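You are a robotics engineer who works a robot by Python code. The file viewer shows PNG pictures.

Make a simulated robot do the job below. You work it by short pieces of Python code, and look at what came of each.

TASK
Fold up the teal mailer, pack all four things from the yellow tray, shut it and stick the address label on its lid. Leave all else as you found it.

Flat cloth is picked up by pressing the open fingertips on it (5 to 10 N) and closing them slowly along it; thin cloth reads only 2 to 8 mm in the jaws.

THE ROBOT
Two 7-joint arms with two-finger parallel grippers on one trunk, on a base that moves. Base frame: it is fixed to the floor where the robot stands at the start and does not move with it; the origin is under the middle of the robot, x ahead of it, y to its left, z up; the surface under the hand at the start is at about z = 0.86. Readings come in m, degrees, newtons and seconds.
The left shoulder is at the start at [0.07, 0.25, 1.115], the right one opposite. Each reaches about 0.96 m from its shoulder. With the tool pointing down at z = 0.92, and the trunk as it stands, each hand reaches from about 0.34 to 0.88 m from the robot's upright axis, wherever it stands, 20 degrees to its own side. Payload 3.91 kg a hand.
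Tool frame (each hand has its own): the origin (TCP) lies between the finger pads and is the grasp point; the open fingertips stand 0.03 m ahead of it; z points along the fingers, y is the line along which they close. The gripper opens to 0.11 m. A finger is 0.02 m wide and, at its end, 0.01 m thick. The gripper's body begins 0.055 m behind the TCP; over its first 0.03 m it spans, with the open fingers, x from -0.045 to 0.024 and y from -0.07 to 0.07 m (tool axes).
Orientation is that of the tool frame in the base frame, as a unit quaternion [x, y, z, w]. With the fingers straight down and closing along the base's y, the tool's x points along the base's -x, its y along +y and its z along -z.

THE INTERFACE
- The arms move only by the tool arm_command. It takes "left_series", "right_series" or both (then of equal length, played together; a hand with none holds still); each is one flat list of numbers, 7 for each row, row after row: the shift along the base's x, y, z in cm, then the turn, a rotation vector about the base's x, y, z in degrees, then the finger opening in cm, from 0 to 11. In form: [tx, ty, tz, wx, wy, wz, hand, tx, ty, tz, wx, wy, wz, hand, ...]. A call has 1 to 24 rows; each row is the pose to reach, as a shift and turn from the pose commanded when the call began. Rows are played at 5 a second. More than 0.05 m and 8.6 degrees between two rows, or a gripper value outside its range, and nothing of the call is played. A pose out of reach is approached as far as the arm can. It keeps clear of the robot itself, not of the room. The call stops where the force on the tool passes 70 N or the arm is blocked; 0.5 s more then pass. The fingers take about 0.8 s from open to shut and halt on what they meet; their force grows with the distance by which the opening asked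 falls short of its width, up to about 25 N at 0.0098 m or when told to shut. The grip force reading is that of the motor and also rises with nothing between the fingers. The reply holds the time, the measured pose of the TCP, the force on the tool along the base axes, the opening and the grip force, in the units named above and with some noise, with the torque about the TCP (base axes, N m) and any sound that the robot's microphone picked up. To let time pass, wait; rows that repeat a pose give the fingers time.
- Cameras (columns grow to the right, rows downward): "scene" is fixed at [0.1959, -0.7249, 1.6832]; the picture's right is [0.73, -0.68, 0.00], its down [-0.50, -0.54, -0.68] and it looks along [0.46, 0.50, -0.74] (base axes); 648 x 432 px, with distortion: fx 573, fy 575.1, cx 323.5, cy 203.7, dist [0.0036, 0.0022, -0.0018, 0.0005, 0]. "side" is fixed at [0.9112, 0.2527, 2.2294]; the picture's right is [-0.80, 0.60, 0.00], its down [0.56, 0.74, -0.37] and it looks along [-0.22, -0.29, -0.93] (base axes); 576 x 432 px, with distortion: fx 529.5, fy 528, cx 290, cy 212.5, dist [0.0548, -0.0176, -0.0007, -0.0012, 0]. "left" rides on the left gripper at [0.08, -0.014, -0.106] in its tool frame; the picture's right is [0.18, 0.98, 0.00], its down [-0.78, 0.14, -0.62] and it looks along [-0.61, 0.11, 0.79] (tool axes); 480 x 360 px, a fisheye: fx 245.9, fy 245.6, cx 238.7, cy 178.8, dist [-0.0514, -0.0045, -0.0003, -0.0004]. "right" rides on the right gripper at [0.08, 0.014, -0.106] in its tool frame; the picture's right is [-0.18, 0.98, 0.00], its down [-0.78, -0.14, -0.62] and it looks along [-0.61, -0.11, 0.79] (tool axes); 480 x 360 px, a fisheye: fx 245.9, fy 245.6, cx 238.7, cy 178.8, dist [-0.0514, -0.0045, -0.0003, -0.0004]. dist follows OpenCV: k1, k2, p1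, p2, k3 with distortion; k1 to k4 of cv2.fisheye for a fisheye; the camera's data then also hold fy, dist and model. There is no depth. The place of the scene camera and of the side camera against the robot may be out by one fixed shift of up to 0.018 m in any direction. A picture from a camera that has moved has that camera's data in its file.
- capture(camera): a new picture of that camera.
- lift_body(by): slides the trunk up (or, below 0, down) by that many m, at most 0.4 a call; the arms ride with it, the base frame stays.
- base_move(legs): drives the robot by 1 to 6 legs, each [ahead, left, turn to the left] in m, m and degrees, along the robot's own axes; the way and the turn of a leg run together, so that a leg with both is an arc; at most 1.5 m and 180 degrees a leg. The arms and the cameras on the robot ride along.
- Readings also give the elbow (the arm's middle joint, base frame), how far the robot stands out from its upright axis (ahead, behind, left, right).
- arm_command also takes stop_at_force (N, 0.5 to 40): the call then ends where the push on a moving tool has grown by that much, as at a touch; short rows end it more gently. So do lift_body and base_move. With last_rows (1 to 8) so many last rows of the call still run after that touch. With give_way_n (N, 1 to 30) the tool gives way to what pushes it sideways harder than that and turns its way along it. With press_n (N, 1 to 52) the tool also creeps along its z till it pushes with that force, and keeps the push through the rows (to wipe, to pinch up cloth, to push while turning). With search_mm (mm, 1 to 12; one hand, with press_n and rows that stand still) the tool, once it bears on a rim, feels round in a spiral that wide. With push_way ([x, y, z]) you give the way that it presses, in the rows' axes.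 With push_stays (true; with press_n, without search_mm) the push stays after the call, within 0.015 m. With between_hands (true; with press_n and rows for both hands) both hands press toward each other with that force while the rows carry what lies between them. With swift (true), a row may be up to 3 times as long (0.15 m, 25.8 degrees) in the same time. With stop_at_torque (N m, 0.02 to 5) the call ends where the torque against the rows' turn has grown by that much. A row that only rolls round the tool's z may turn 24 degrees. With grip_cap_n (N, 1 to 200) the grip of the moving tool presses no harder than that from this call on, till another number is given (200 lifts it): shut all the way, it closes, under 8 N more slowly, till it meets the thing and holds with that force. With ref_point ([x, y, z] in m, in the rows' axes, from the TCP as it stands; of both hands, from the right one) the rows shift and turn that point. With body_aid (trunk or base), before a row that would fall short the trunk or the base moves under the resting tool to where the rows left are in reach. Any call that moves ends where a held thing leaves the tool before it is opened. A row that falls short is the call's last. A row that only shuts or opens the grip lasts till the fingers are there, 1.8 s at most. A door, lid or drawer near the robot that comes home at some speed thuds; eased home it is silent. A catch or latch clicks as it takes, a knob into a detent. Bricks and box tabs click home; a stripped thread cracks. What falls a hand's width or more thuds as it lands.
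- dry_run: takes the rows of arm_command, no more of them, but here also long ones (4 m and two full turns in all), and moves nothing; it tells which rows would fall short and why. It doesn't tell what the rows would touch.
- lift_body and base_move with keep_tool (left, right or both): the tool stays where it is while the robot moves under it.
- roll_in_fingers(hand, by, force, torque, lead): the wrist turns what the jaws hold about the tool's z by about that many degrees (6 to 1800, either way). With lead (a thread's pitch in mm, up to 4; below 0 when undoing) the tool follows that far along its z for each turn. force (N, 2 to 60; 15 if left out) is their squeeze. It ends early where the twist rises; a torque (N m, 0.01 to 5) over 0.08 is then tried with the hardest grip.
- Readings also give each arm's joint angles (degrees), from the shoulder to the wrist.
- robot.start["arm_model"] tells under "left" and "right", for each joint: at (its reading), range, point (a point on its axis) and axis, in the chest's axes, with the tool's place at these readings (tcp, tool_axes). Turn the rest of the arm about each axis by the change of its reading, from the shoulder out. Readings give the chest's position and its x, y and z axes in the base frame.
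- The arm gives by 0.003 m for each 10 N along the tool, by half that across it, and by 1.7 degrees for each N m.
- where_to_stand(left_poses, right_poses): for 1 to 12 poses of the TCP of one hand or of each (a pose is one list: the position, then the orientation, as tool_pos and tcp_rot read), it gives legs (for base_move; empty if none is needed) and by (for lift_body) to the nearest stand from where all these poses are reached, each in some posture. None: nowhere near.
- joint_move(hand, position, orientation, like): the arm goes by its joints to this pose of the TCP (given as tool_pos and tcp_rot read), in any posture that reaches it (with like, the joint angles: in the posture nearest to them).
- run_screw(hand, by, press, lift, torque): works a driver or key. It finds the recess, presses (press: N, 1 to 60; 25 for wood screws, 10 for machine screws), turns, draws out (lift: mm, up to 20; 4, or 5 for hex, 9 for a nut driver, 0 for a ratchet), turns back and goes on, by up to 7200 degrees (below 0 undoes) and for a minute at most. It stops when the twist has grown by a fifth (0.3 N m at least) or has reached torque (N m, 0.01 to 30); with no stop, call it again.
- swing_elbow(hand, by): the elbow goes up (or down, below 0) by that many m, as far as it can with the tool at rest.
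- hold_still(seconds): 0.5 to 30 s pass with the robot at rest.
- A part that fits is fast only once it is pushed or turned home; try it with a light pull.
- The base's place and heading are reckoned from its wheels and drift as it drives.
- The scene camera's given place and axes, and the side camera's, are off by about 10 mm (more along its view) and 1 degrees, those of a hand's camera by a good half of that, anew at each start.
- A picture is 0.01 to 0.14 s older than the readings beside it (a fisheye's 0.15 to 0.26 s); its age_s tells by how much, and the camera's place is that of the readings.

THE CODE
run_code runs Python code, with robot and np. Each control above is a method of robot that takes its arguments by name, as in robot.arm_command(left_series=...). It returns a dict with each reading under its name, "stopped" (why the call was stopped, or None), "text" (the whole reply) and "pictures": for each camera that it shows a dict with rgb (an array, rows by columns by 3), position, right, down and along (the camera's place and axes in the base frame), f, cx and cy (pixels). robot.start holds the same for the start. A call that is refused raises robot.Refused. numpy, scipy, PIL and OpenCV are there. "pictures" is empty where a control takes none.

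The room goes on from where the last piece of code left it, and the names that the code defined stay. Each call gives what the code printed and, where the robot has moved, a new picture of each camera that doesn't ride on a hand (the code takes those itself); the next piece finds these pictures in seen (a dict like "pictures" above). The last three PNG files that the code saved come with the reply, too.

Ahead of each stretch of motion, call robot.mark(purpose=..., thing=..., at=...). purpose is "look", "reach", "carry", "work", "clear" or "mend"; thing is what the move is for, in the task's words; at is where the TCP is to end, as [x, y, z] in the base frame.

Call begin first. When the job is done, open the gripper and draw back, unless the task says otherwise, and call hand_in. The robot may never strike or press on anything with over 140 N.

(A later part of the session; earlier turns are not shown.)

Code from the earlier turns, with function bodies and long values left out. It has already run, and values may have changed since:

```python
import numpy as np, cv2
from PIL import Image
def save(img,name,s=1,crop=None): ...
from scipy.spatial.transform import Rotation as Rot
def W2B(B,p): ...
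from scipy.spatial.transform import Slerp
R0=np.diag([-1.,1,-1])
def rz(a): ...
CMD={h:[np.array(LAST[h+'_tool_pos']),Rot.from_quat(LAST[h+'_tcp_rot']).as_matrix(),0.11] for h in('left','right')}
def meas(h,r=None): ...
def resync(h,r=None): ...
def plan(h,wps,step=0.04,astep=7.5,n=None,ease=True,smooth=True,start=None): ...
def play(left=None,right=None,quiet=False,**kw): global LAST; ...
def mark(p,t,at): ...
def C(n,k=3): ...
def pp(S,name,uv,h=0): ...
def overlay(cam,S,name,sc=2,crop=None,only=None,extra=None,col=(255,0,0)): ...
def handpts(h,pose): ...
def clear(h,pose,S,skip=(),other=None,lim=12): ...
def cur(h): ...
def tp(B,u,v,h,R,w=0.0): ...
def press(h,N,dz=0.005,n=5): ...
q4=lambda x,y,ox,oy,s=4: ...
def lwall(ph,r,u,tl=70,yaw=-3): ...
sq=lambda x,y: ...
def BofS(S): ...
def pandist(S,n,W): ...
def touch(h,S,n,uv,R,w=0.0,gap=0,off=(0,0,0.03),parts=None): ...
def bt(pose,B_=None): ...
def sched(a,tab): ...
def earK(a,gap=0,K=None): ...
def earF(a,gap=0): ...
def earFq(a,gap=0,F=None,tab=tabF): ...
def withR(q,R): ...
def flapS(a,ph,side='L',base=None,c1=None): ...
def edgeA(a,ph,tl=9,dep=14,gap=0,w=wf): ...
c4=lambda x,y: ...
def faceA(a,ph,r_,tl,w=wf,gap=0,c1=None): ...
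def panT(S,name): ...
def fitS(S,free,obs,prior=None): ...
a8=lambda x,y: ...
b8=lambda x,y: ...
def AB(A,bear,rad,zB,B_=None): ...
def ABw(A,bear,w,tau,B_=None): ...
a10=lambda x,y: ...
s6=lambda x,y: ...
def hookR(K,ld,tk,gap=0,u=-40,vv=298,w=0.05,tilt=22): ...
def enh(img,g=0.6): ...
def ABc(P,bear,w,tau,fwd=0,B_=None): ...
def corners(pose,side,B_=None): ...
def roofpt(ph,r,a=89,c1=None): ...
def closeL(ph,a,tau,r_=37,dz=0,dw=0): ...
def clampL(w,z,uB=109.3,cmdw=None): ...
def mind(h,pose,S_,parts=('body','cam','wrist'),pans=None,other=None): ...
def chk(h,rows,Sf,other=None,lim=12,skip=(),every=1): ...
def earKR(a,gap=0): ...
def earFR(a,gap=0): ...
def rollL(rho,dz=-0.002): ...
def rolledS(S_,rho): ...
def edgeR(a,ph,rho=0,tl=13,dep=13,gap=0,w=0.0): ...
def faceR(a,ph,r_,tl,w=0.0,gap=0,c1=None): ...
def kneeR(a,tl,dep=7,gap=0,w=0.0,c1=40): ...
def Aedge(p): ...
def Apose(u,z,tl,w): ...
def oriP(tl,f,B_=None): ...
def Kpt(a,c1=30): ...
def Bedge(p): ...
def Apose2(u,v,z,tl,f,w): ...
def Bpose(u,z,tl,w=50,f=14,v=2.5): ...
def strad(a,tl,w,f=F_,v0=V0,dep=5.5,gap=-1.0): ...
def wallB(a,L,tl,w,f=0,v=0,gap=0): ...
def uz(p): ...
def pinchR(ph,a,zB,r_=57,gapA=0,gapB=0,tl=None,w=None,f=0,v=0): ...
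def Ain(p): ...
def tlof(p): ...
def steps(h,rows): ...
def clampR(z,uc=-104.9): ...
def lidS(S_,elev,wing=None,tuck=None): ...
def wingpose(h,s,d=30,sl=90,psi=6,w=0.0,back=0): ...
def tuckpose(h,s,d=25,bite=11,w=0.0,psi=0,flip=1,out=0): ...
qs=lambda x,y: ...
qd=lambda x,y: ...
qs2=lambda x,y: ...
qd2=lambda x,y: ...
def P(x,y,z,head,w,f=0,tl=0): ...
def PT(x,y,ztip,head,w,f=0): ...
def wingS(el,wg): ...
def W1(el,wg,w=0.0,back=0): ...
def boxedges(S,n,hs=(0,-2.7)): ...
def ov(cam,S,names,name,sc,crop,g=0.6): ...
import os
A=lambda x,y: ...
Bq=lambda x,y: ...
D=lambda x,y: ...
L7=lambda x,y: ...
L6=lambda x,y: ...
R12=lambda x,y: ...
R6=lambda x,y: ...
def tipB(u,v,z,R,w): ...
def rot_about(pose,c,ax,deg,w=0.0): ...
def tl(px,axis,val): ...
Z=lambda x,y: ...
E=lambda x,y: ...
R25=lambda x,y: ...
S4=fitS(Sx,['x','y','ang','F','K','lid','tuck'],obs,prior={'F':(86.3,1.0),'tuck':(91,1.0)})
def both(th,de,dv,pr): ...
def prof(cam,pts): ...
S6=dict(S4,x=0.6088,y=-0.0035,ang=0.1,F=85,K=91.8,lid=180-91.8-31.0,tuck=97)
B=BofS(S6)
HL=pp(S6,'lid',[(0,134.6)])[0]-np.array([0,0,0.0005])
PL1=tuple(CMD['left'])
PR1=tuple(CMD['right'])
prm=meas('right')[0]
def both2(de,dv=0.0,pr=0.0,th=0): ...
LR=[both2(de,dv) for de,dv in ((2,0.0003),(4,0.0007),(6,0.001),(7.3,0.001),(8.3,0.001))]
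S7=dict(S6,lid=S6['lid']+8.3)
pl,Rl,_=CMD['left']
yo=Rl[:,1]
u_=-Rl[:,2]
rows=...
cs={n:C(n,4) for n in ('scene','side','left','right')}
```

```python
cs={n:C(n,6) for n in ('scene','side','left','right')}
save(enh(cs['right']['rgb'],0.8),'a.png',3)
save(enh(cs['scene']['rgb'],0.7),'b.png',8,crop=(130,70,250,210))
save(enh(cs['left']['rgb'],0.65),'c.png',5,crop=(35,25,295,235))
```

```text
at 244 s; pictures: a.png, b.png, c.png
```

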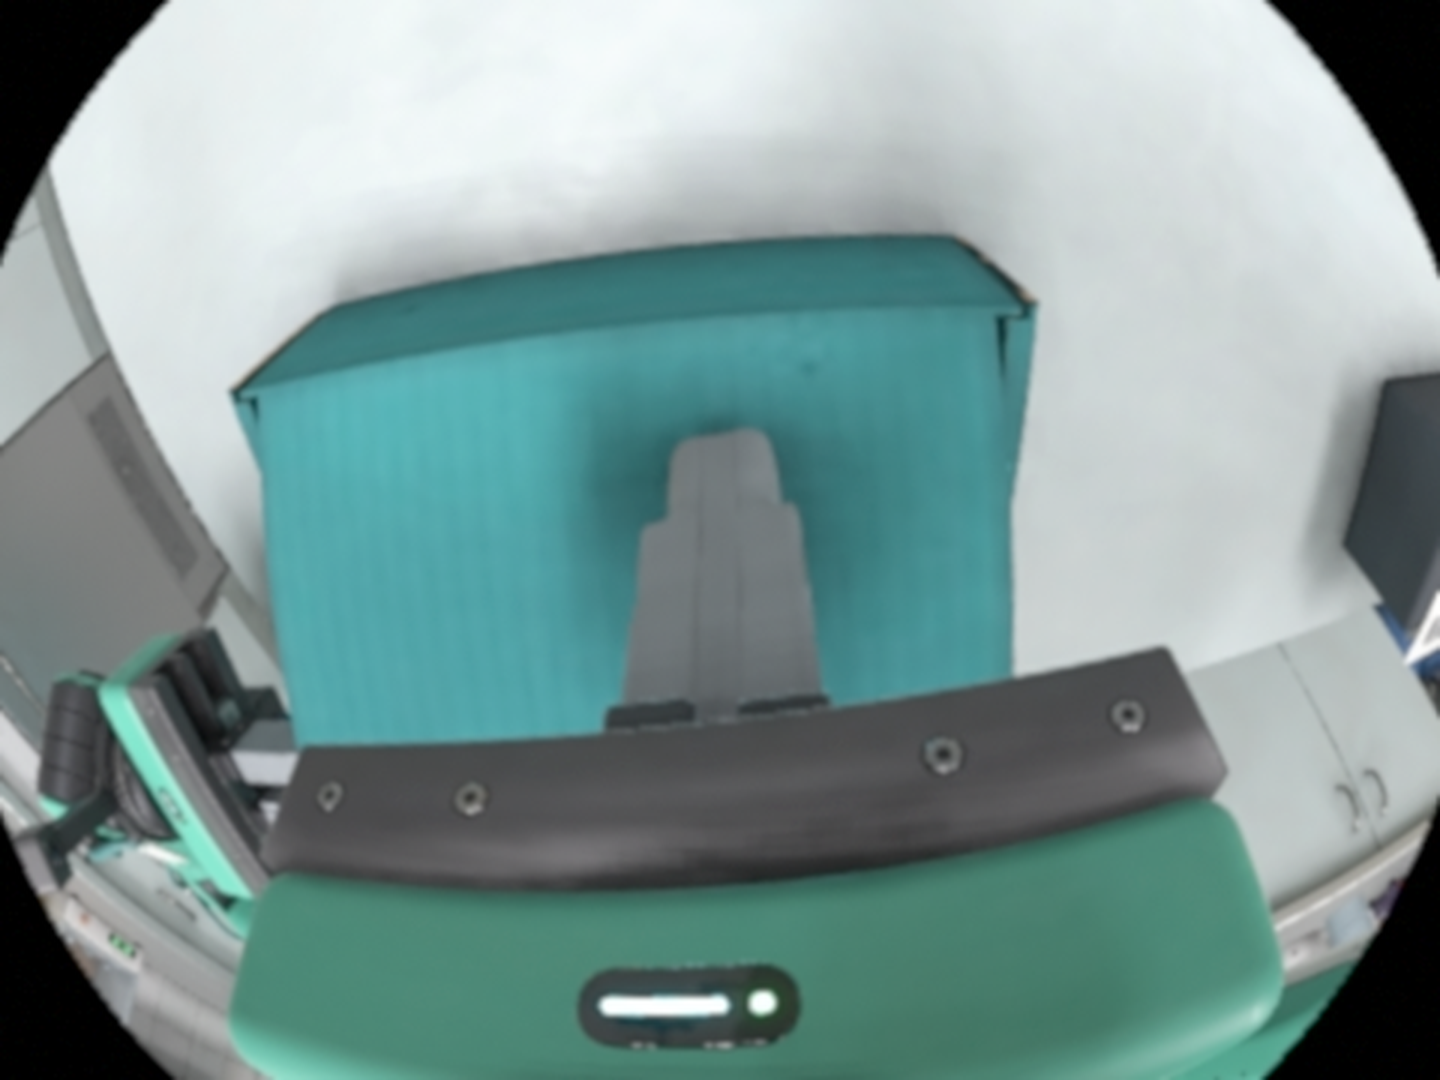

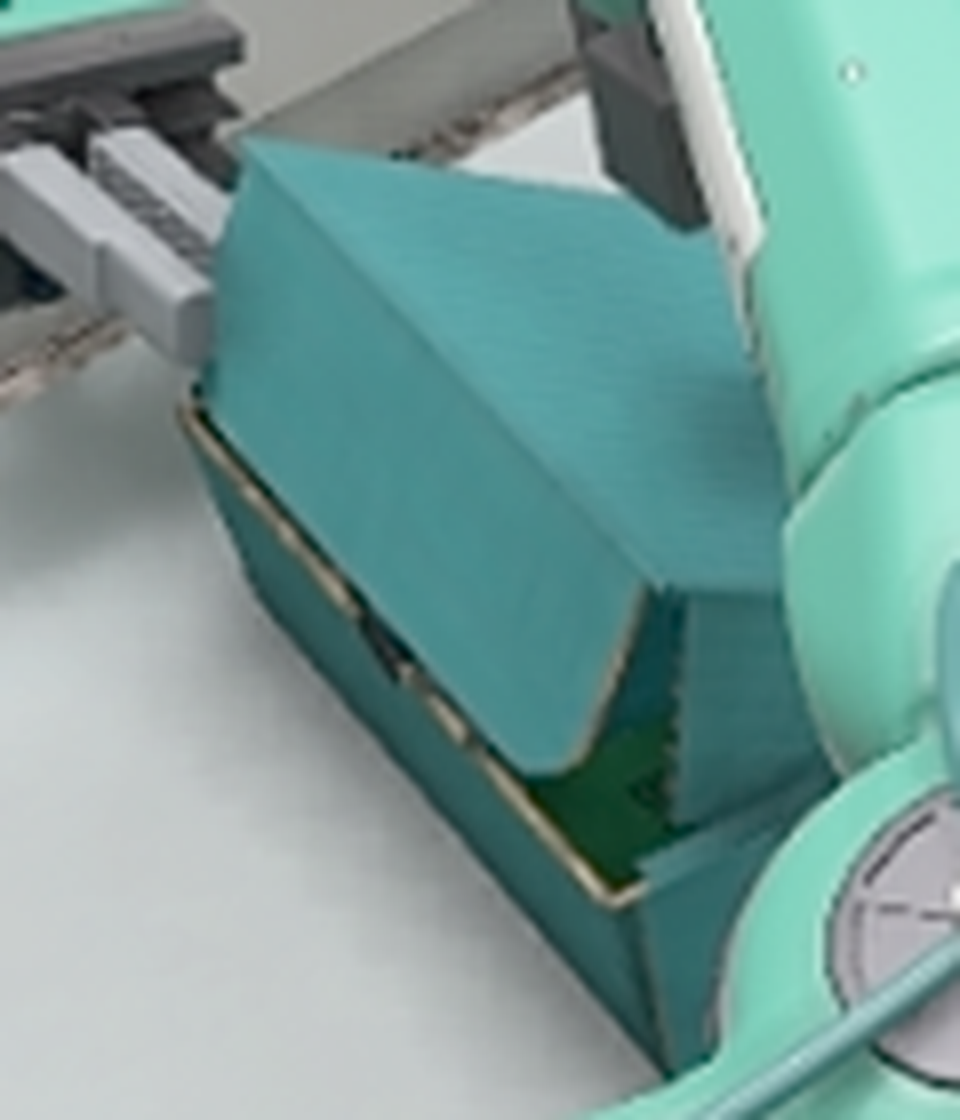

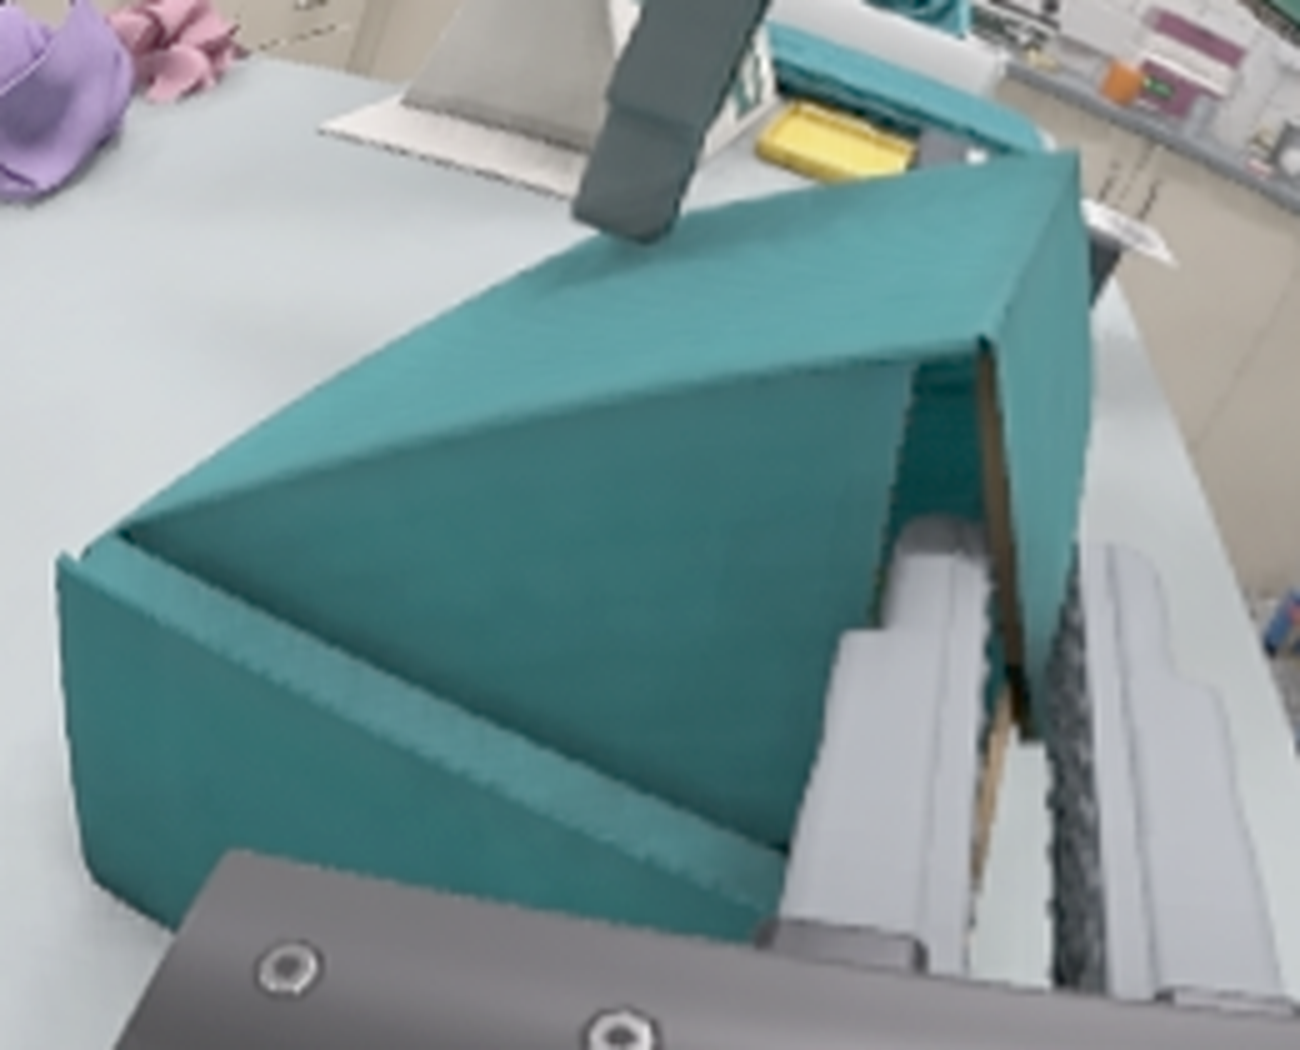

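```python
sc_,lf_,rt_=cs['scene'],cs['left'],cs['right']
E=lambda x,y:q4(x,y,130,70,8); L5=lambda x,y:q4(x,y,35,25,5); R3=lambda x,y:q4(x,y,0,0,3)
obs=[(sc_,'F',(105,-134.2,-1.35),E(183,412)),(sc_,'F',(-105,-134.2,-1.35),E(612,903)),(sc_,'F',(105,-66.1,-2.7),E(255,597)),(sc_,'oR',(-176,-66,-2.7),E(650,905)),
(sc_,'lid',(96.6,263.2,-2.0),E(243,137)),(sc_,'lid',(-96.6,263.2,-2.0),E(665,588)),(sc_,'tuck',(-91,263.2,-2.0),E(645,583)),(sc_,'tuck',(-75,323,-2.7),E(530,772)),(sc_,'wR',(-155,236,-2.7),E(675,822)),
(lf_,'oL',(176,66,-2.7),L5(60,555)),(lf_,'oL',(107.6,66,-2.7),L5(90,880)),(lf_,'lid',(96.6,134.6,-2.0),L5(122,528)),(lf_,'lid',(96.6,263.2,-2.0),L5(988,338)),(lf_,'lid',(-96.6,263.2,-2.0),L5(1078,155)),(lf_,'tuck',(75,323,-2.7),L5(1030,738)),
(rt_,'oL',(176,66,-2.7),R3(232,390)),(rt_,'oR',(-176,66,-2.7),R3(1037,302)),(rt_,'oL',(107.6,66,-2.7),R3(332,304)),(rt_,'oR',(-107.6,66,-2.7),R3(958,236)),(rt_,'lid',(96.6,134.6,-2.0),R3(255,395)),(rt_,'lid',(-96.6,134.6,-2.0),R3(1000,312))]
S8=fitS(dict(S7,y=0.04,ang=-5,lid=56,tuck=88),['x','y','ang','F','K','lid','tuck'],obs,prior={'F':(85.5,1.0)})
B=BofS(S8); EL8=180-S8['K']-S8['lid']; print('elev',EL8)
for n,uv,h in (('lid',(0,134.6),0),('lid',(0,263.2),0),('tuck',(0,323),-2.7),('F',(0,-134.2),0)): print(n,(W2B(B,pp(S8,n,[uv],h=h))*1000).round(1))
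pl,Rl=meas('left'); print('left tip',bt(cur('left')),'right tip',bt(cur('right')))
print('tuck pts in left tool',((pp(S8,'tuck',[(91,263.2),(91,285),(91,305),(-91,263.2)],h=-1.35)-pl)@Rl*1000).round(1))
print('wing edge in left tool',((pp(S8,'wL',[(96.6,255),(116,248.7),(155,236)],h=-1.35)-pl)@Rl*1000).round(1))
ov(lf_,S8,['tuck','lid','wL','oL'],'a.png',4,(35,25,295,235),g=0.65)
ov(sc_,S8,['tuck','lid','F','oR'],'b.png',6,(130,70,250,210))
os.remove('t1.png'); os.remove('t2.png')
```

```text
{'x': 0.5984, 'y': 0.0412, 'ang': -4.5, 'F': 85.0, 'K': 91.8, 'lid': 57.0, 'tuck': 95.8} res [0.4 1.3 0.3 1.4 0.  0.3 0.7 2.  0.3 0.8 0.4 0.3 1.  0.4 0.4 0.2 0.5 0.6
 0.1 1.  0.5 1.2 0.4 5.8 0.5 0.7 0.1 0.8 0.1 0.8 2.  3.7 2.6 1.3 2.3 2.9
 1.6 0.2 0.6 1.3 1.4 0.  0.5]
elev 31.23755891494408
lid [[-0.  63.9 68.5]]
lid [[ -0.  -46.  135.2]]
tuck [[  0.  -74.2  82.3]]
F [[ -0.  -72.1  67.8]]
left tip [ 81. -63. 104.] right tip [-31.  39.  91.]
tuck pts in left tool [[ 3.510e+01 -7.800e+00  2.120e+01]
 [ 1.370e+01 -3.800e+00  2.040e+01]
 [-6.000e+00 -1.000e-01  1.970e+01]
 [ 3.140e+01  9.100e+00  2.024e+02]]
wing edge in left tool [[ 32.6 -17.6  15.1]
 [ 12.3 -18.1  14.7]
 [-28.7 -19.3  14. ]]
at 244 s; pictures: b.png
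```

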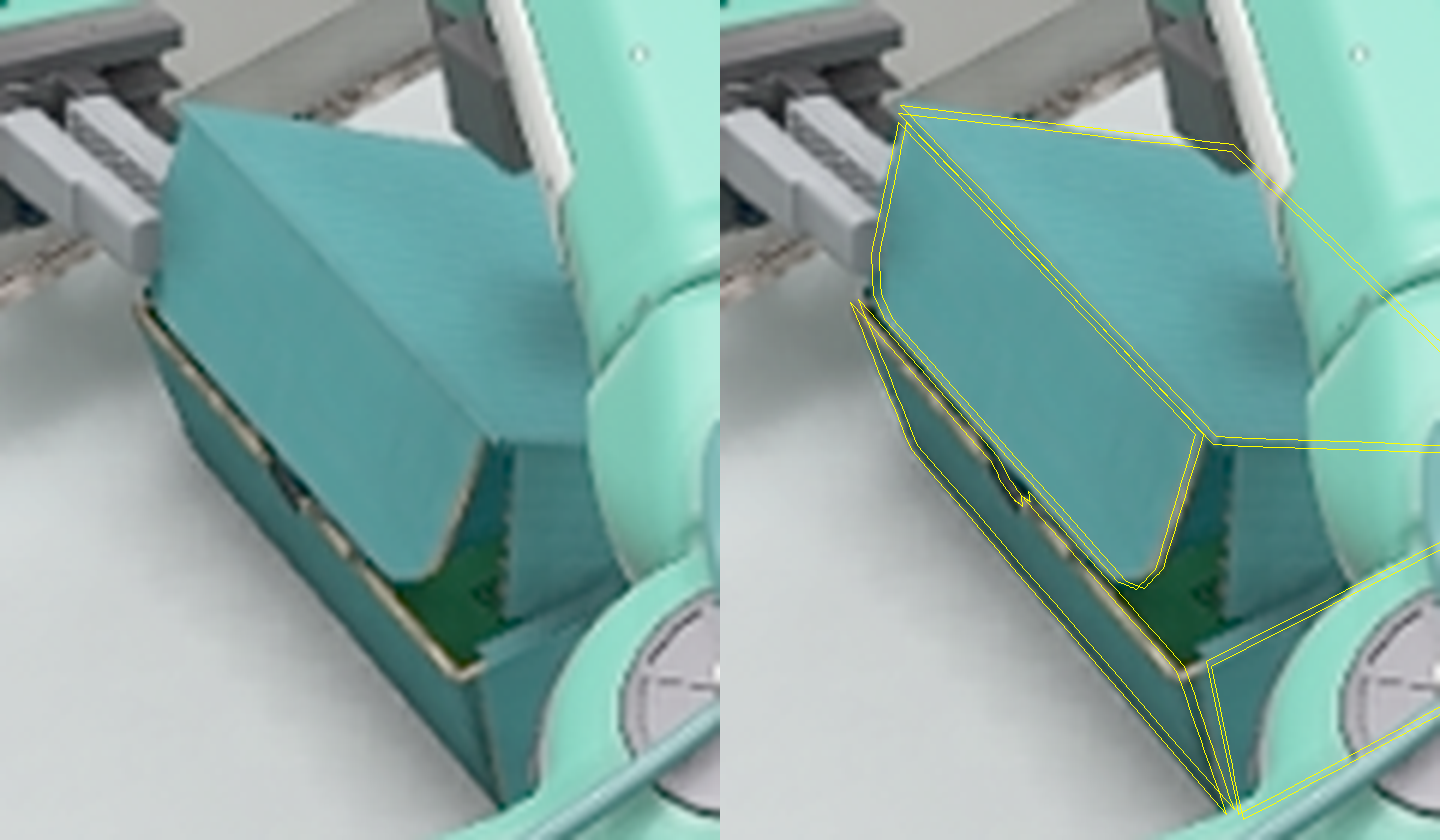

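```python
def fingeredges(pose,w):
    p,R=pose[:2]; out=[]
    for s in (1,-1):
        c=[p+R@np.array([x,s*(w/2+y),z]) for z in (0.03,0.0) for x,y in ((10e-3,0),(10e-3,10e-3),(-10e-3,10e-3),(-10e-3,0))]
        out+=[(c[i],c[(i+1)%4]) for i in range(4)]+[(c[i],c[i+4]) for i in range(4)]
    return out
S8b=dict(S8,tuck=92)
def ov2(cam,extra,name,sc,crop,g=0.6):
    c=dict(cam,rgb=enh(cam['rgb'],g))
    overlay(c,None,'/tmp/t1.png',sc=sc,crop=crop,extra=extra); save(c['rgb'],'/tmp/t2.png',sc,crop=crop)
    a=np.hstack([np.array(Image.open('/tmp/t2.png')),np.array(Image.open('/tmp/t1.png'))]); os.remove('/tmp/t1.png'); os.remove('/tmp/t2.png')
    Image.fromarray(a).save(name)
ex=fingeredges((pl,Rl),0.0092)+boxedges(S8b,'tuck')+boxedges(S8b,'wL',(-2.7,))
ov2(sc_,ex,'a.png',16,(135,82,180,132))
ov2(lf_,ex,'b.png',8,(185,80,285,190))
ov2(cs['side'],ex,'c.png',16,(365,265,410,315),g=1.8)
o_=(np.array(lf_['position'])-pl)@Rl*1000; cl=lf_
for zz in (21,24): print(zz,[tl(L5(*q),2,zz) for q in ((985,355),(997,500),(1012,660),(1025,735))],'wing',[tl(L5(*q),2,zz-8) for q in ((915,365),(882,600))])
```

```text
21 [array([33.7, -9.8, 21. ]), array([16.9, -5.6, 21. ]), array([-3.7, -0.1, 21. ]), array([-14.3,   3.5,  21. ])] wing [array([ 34.1, -16.7,  13. ]), array([  6.4, -16.4,  13. ])]
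24 [array([32.7, -9.8, 24. ]), array([15.6, -5.4, 24. ]), array([-5.5,  0.2, 24. ]), array([-16.4,   3.8,  24. ])] wing [array([ 33. , -16.8,  16. ]), array([  4.7, -16.5,  16. ])]
at 244 s; pictures: a.png, b.png, c.png
```

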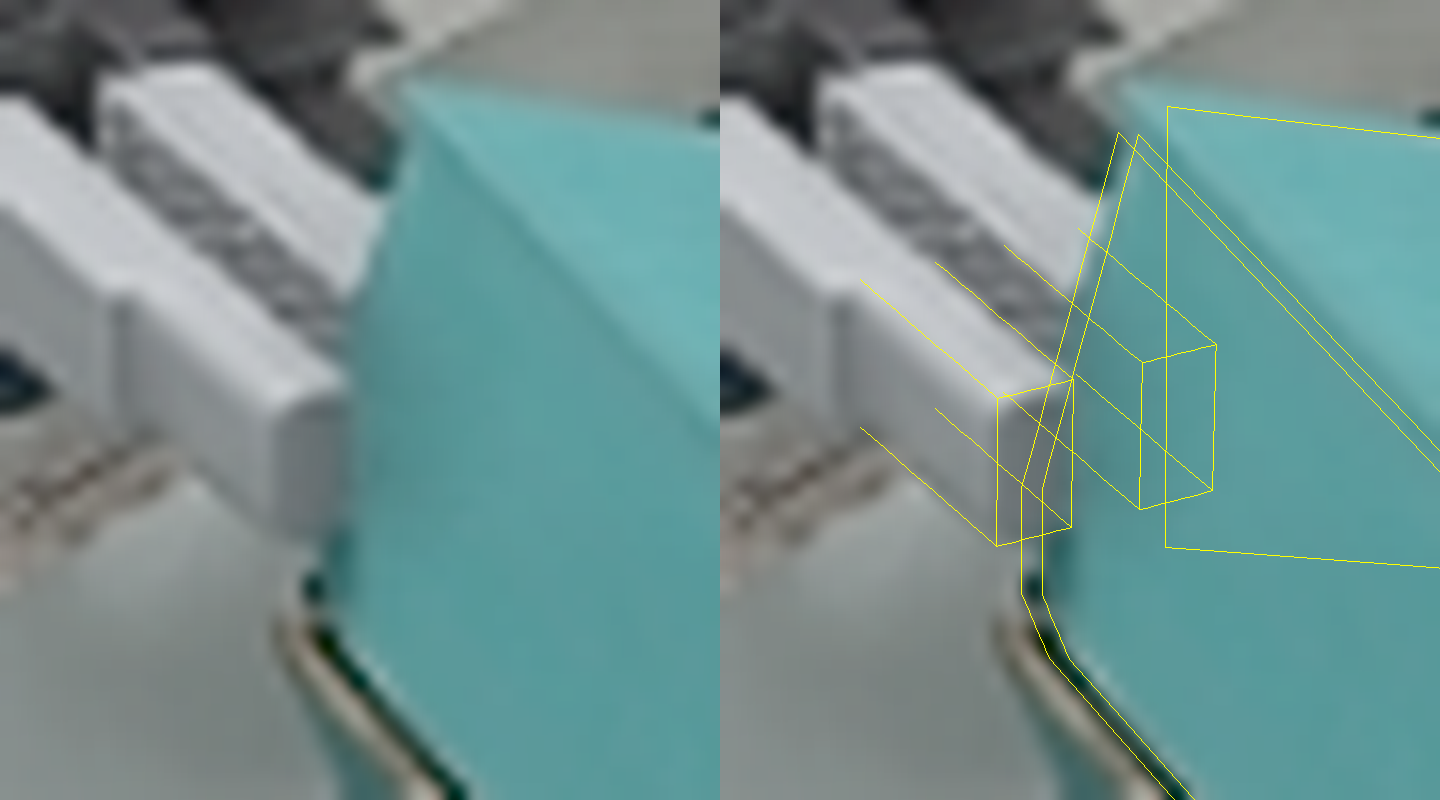

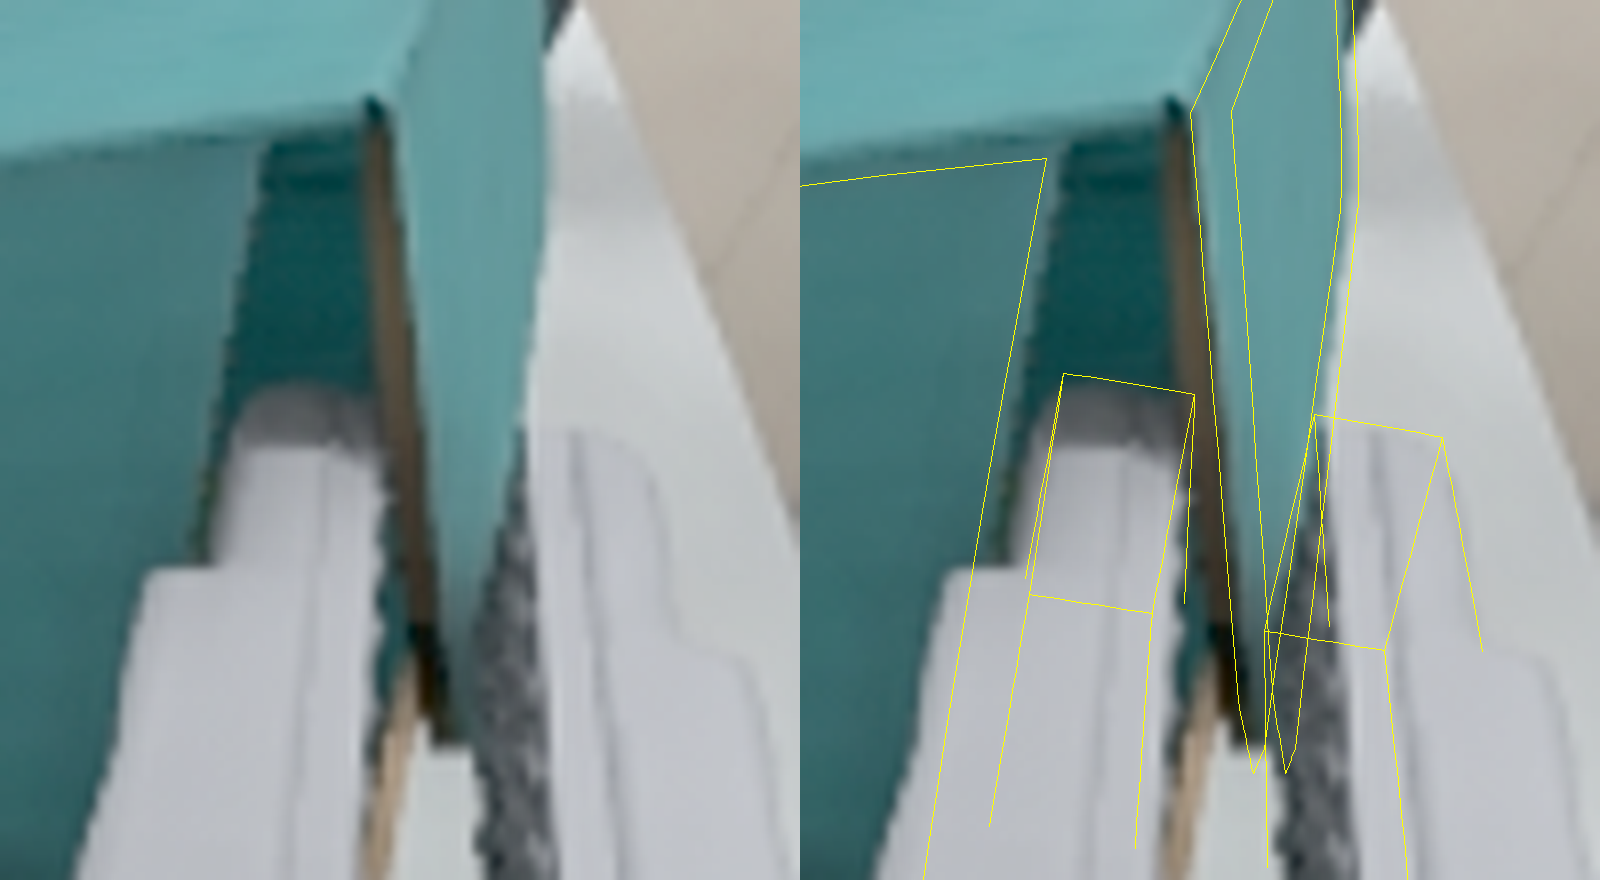

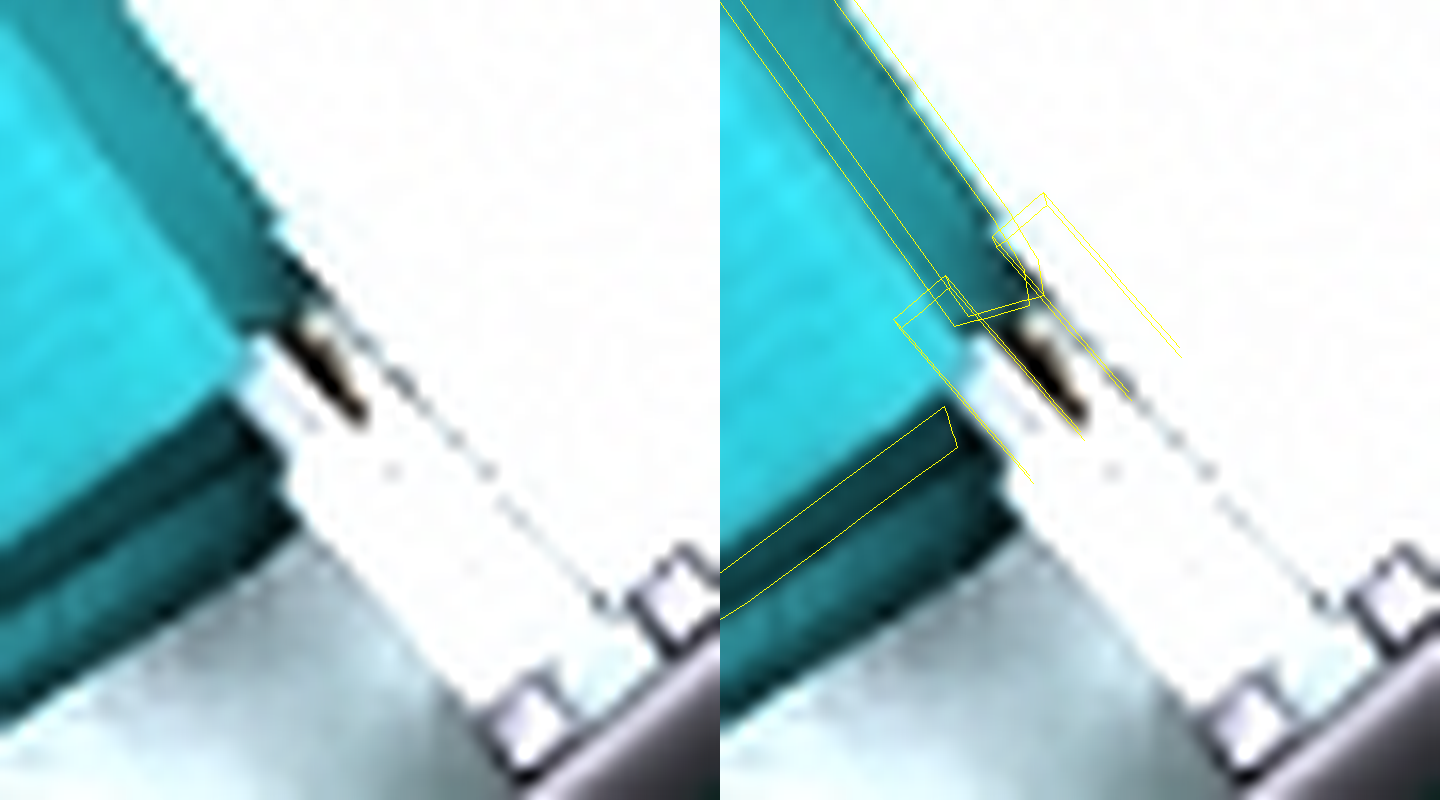

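```python
resync('right'); CMD['right'][2]=0.0
Rd=rz(180+S8['ang'])@R0
cpt=pp(S8,'lid',[(-66,134.6+15)],h=-2.0)[0]; cb=W2B(B,cpt)*1000; print('contact',cb.round(1))
tgt=tipB(cb[0],cb[1]+8.5,cb[2]-0.8,Rd,0.0)
p,R,_=CMD['right']
w1=(p+np.array([0.002,-0.004,0.004]),R,0.0)
w2=(tgt[0]+np.array([-0.001,0.004,0.008]),Rd,0.0)
w3=(tgt[0]+np.array([0,0,0.002]),Rd,0.0)
rows=plan('right',[w1,w2,w3],step=0.018)+[(tgt[0]-np.array([0,0,d]),Rd,0.0) for d in (0.0015,0.004,0.005)]
print([bt(x) for x in rows]); chk('right',rows[:-3],S8b,other=cur('left'),lim=3)
mark('mend','teal mailer: hold the box down at the lid hinge',tgt[0])
r=play(right=rows)
print(bt(cur('right')))
cs={n:C(n,3) for n in ('left','right')}
overlay(cs['right'],S8b,'a.png',sc=2.5,only=('lid','tuck','K','oL','oR'))
overlay(dict(cs['left'],rgb=enh(cs['left']['rgb'],0.7)),S8b,'b.png',sc=4,crop=(35,25,295,235),only=('lid','tuck','F','oL','K'))
```

```text
contact [-66.   52.2  78. ]
[array([-36.,  42.,  95.]), array([-49.,  51.,  92.]), array([-62.,  59.,  86.]), array([-66.,  61.,  79.]), array([-66.,  61.,  76.]), array([-66.,  61.,  73.]), array([-66.,  61.,  72.])]
0 [-36.  42.  95.] w0 [] [101, 13, -87, 76, -81, 98, 63]  elb [ 0.46 -0.32  1.12]
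1 [-49.  51.  92.] w0 [] [101, 14, -87, 75, -81, 98, 64]  elb [ 0.46 -0.33  1.12]
2 [-62.  59.  86.] w0 [] [100, 15, -88, 75, -81, 97, 65]  elb [ 0.45 -0.33  1.12]
3 [-66.  61.  79.] w0 ['tip+/lid 0', 'tip-/lid 0'] [100, 16, -88, 75, -82, 97, 65]  elb [ 0.45 -0.34  1.12]
!! off right [ 0.0002 -0.0004  0.0045] 0.4
t=245.1 stopped=None
 left tcp [0.5414 0.1562 0.9668] tip [0.5419 0.1262 0.9667] F [-0.6, 0.3, -0.9] T [-0.07, 0.07, -0.01] w 0.0098 g 3.5 q [42.1, 52.5, -38.6, 108.8, -37.9, 51.2, -53.0]
 right tcp [ 0.6538 -0.0298  0.9699] tip [ 0.6538 -0.0296  0.9399] F [-0.2, 0.8, 11.7] T [0.01, 0.11, 0.01] w 0.0002 g 18.2 q [99.9, 16.2, -87.8, 76.4, -81.8, 96.7, 65.6]
 | right joints allow a turn about the tool's z of: [110.0, -230.0]
[-66.  61.  77.]
at 245 s; pictures: scene, side, a.png, b.png
```

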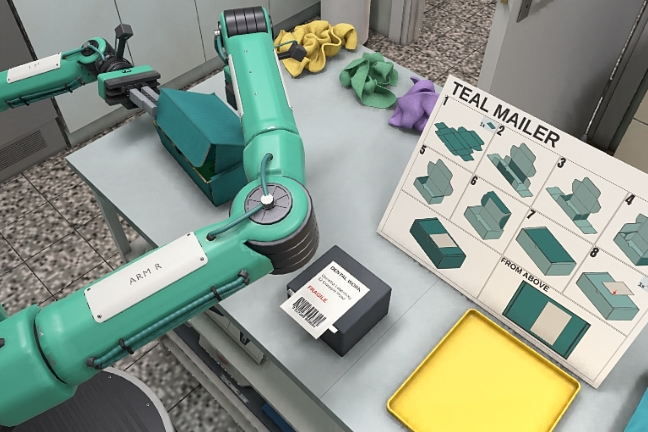

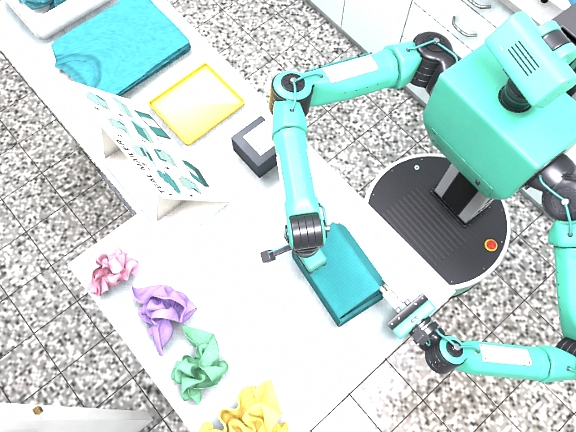

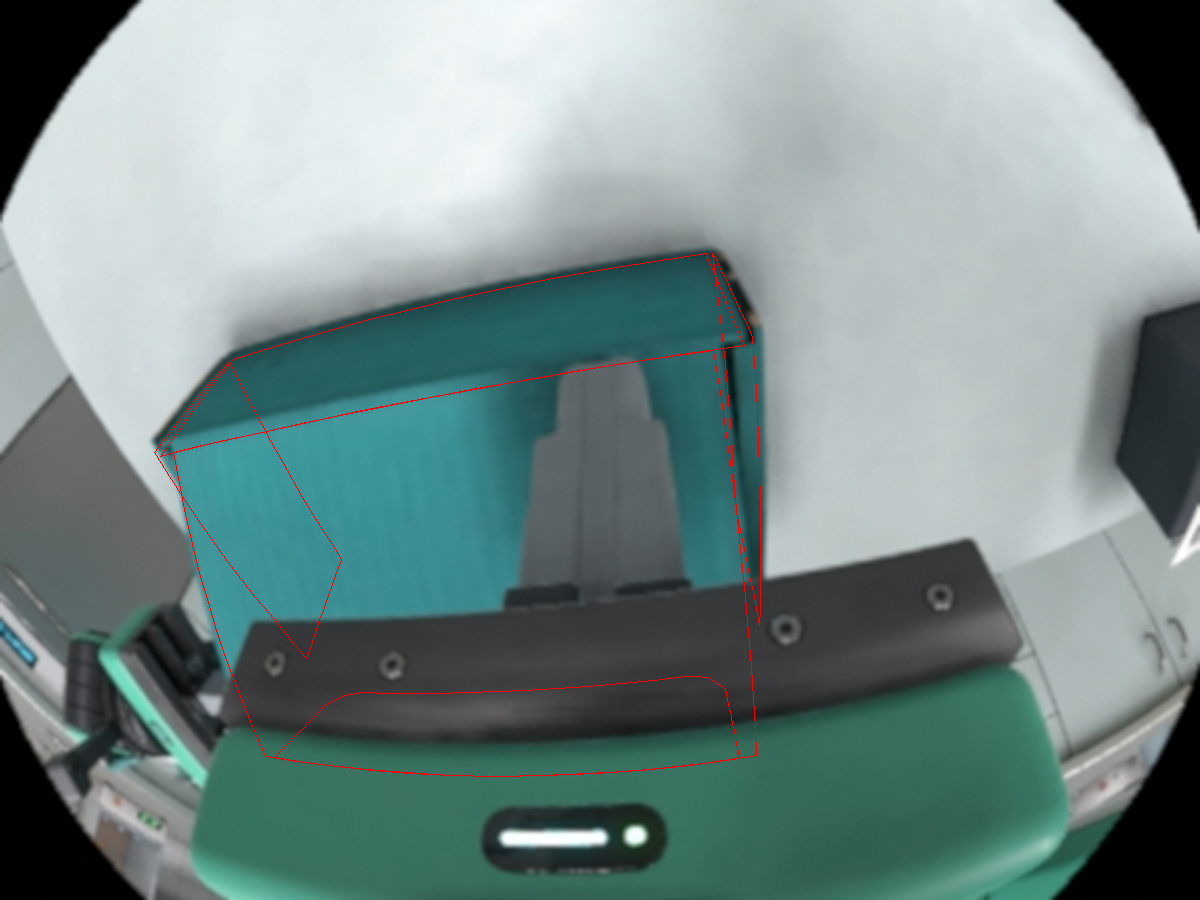

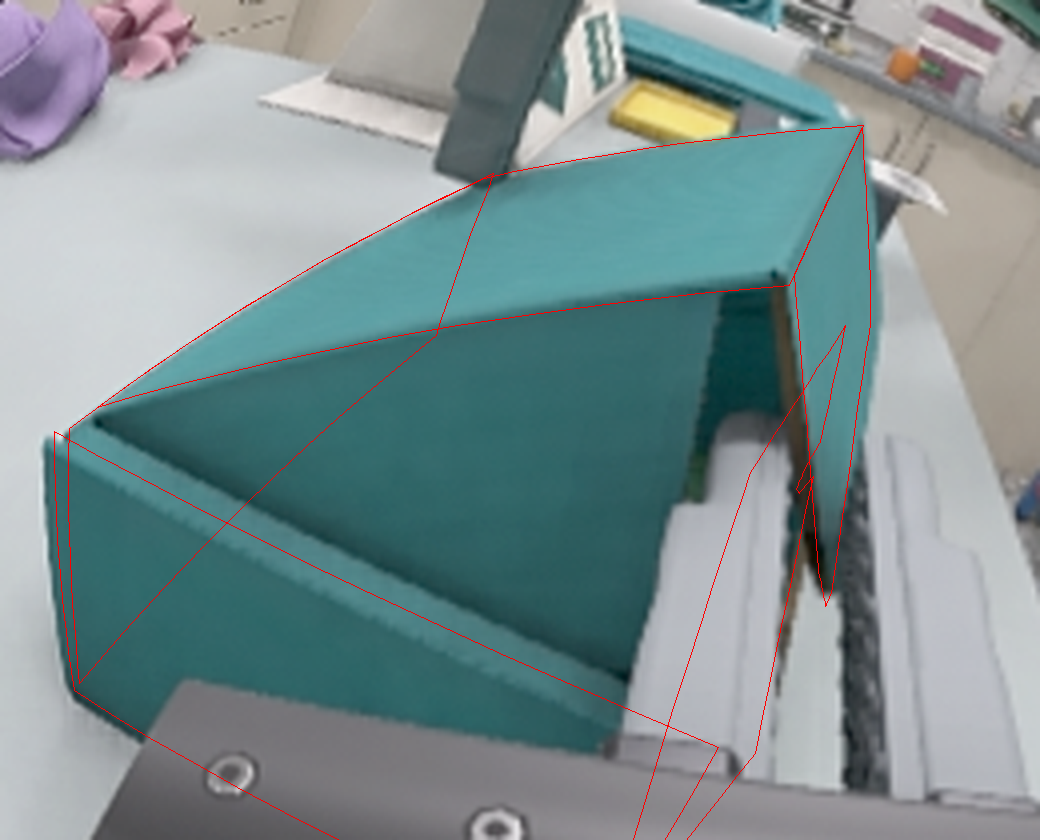

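```python
resync('left'); pl,Rl,_=CMD['left']; cl=cs['left']; o_=(np.array(cl['position'])-pl)@Rl*1000
L4=lambda x,y:q4(x,y,35,25,4)
print([tl(L4(*q),2,21) for q in ((780,285),(797,430),(815,550))])
HT=pl+Rl@np.array([0.0333,-0.0095,0.021]); print('hinge',HT,(W2B(B,HT)*1000).round(1))
def tuckgrip(HT,u,a,d,bite,w,off=0.0):
    # a: the tuck's slope below the horizontal (deg); HT: crease point at the tuck's left edge
    v=np.array([u[1],-u[0],0.]); ed=-v*np.cos(np.radians(a))-np.array([0,0,1.])*np.sin(np.radians(a))
    x=-ed; z=-u; R=np.c_[x,np.cross(z,x),z]
    return (HT+ed*d/1000+z*(bite-30)/1000+R[:,1]*off/1000,R,w)
g=tuckgrip(HT,B['u'],62,33,9.5,0.0)
print('shift in tool',((g[0]-pl)@Rl*1000).round(1),np.degrees(Rot.from_matrix(Rl.T@g[1]).as_rotvec()).round(1))
sl=Slerp([0,1],Rot.from_matrix([Rl,g[1]]))
rows=[(pl+(g[0]-pl)*f,sl(f).as_matrix(),w) for f,w in ((0.4,0.009),(0.8,0.0055),(1,0.0),(1,0.0))]
pr=CMD['right']; rr=[(pr[0]-np.array([0,0,d]),pr[1],0.0) for d in (0.0015,0.0025,0.0025,0.0025)]
print(steps('left',rows))
mark('mend','teal mailer: pinch the tuck again',g[0])
r=play(left=rows,right=rr)
cs={n:C(n,4) for n in ('scene','left','right')}
save(enh(cs['left']['rgb'],0.65),'a.png',5,crop=(35,25,295,235))
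ov(cs['scene'],dict(S8,tuck=93),['tuck','lid','F','oR','K'],'b.png',5,(130,70,280,220)); os.remove('t1.png'); os.remove('t2.png')
save(enh(cs['right']['rgb'],0.7),'c.png',5,crop=(50,85,320,200))
```

```text
[array([ 33.3, -10.9,  21. ]), array([12.2, -4.8, 21. ]), array([-7.5,  1.4, 21. ])]
hinge [0.5594764  0.1353869  0.99646815] [ 90.9 -46.2 133.3]
shift in tool [ 1.6 -4.  -0.8] [ -5.3  -1.8 -13.1]
[(2, np.float64(5.7)), (2, np.float64(5.7)), (1, np.float64(2.9)), (0, np.float64(0.0))]
!! off right [-0.0002  0.0001  0.0055] 0.4
t=246.3 stopped=None
 left tcp [0.5475 0.1573 0.967 ] tip [0.5452 0.1274 0.967 ] F [-1.6, 2.6, -0.1] T [-0.01, 0.06, -0.07] w 0.0047 g 4.0 q [46.0, 51.3, -41.8, 104.4, -33.8, 57.7, -43.0]
 right tcp [ 0.6534 -0.0293  0.9684] tip [ 0.6534 -0.0292  0.9384] F [4.1, -1.1, 16.5] T [-0.04, 0.01, -0.03] w 0.0002 g 19.1 q [99.9, 16.2, -87.8, 76.3, -81.9, 96.6, 65.5]
 | left joints allow a turn about the tool's z of: [150.0, -270.0]
 | right joints allow a turn about the tool's z of: [110.0, -230.0]
at 246 s; pictures: scene, side, a.png, b.png, c.png
```

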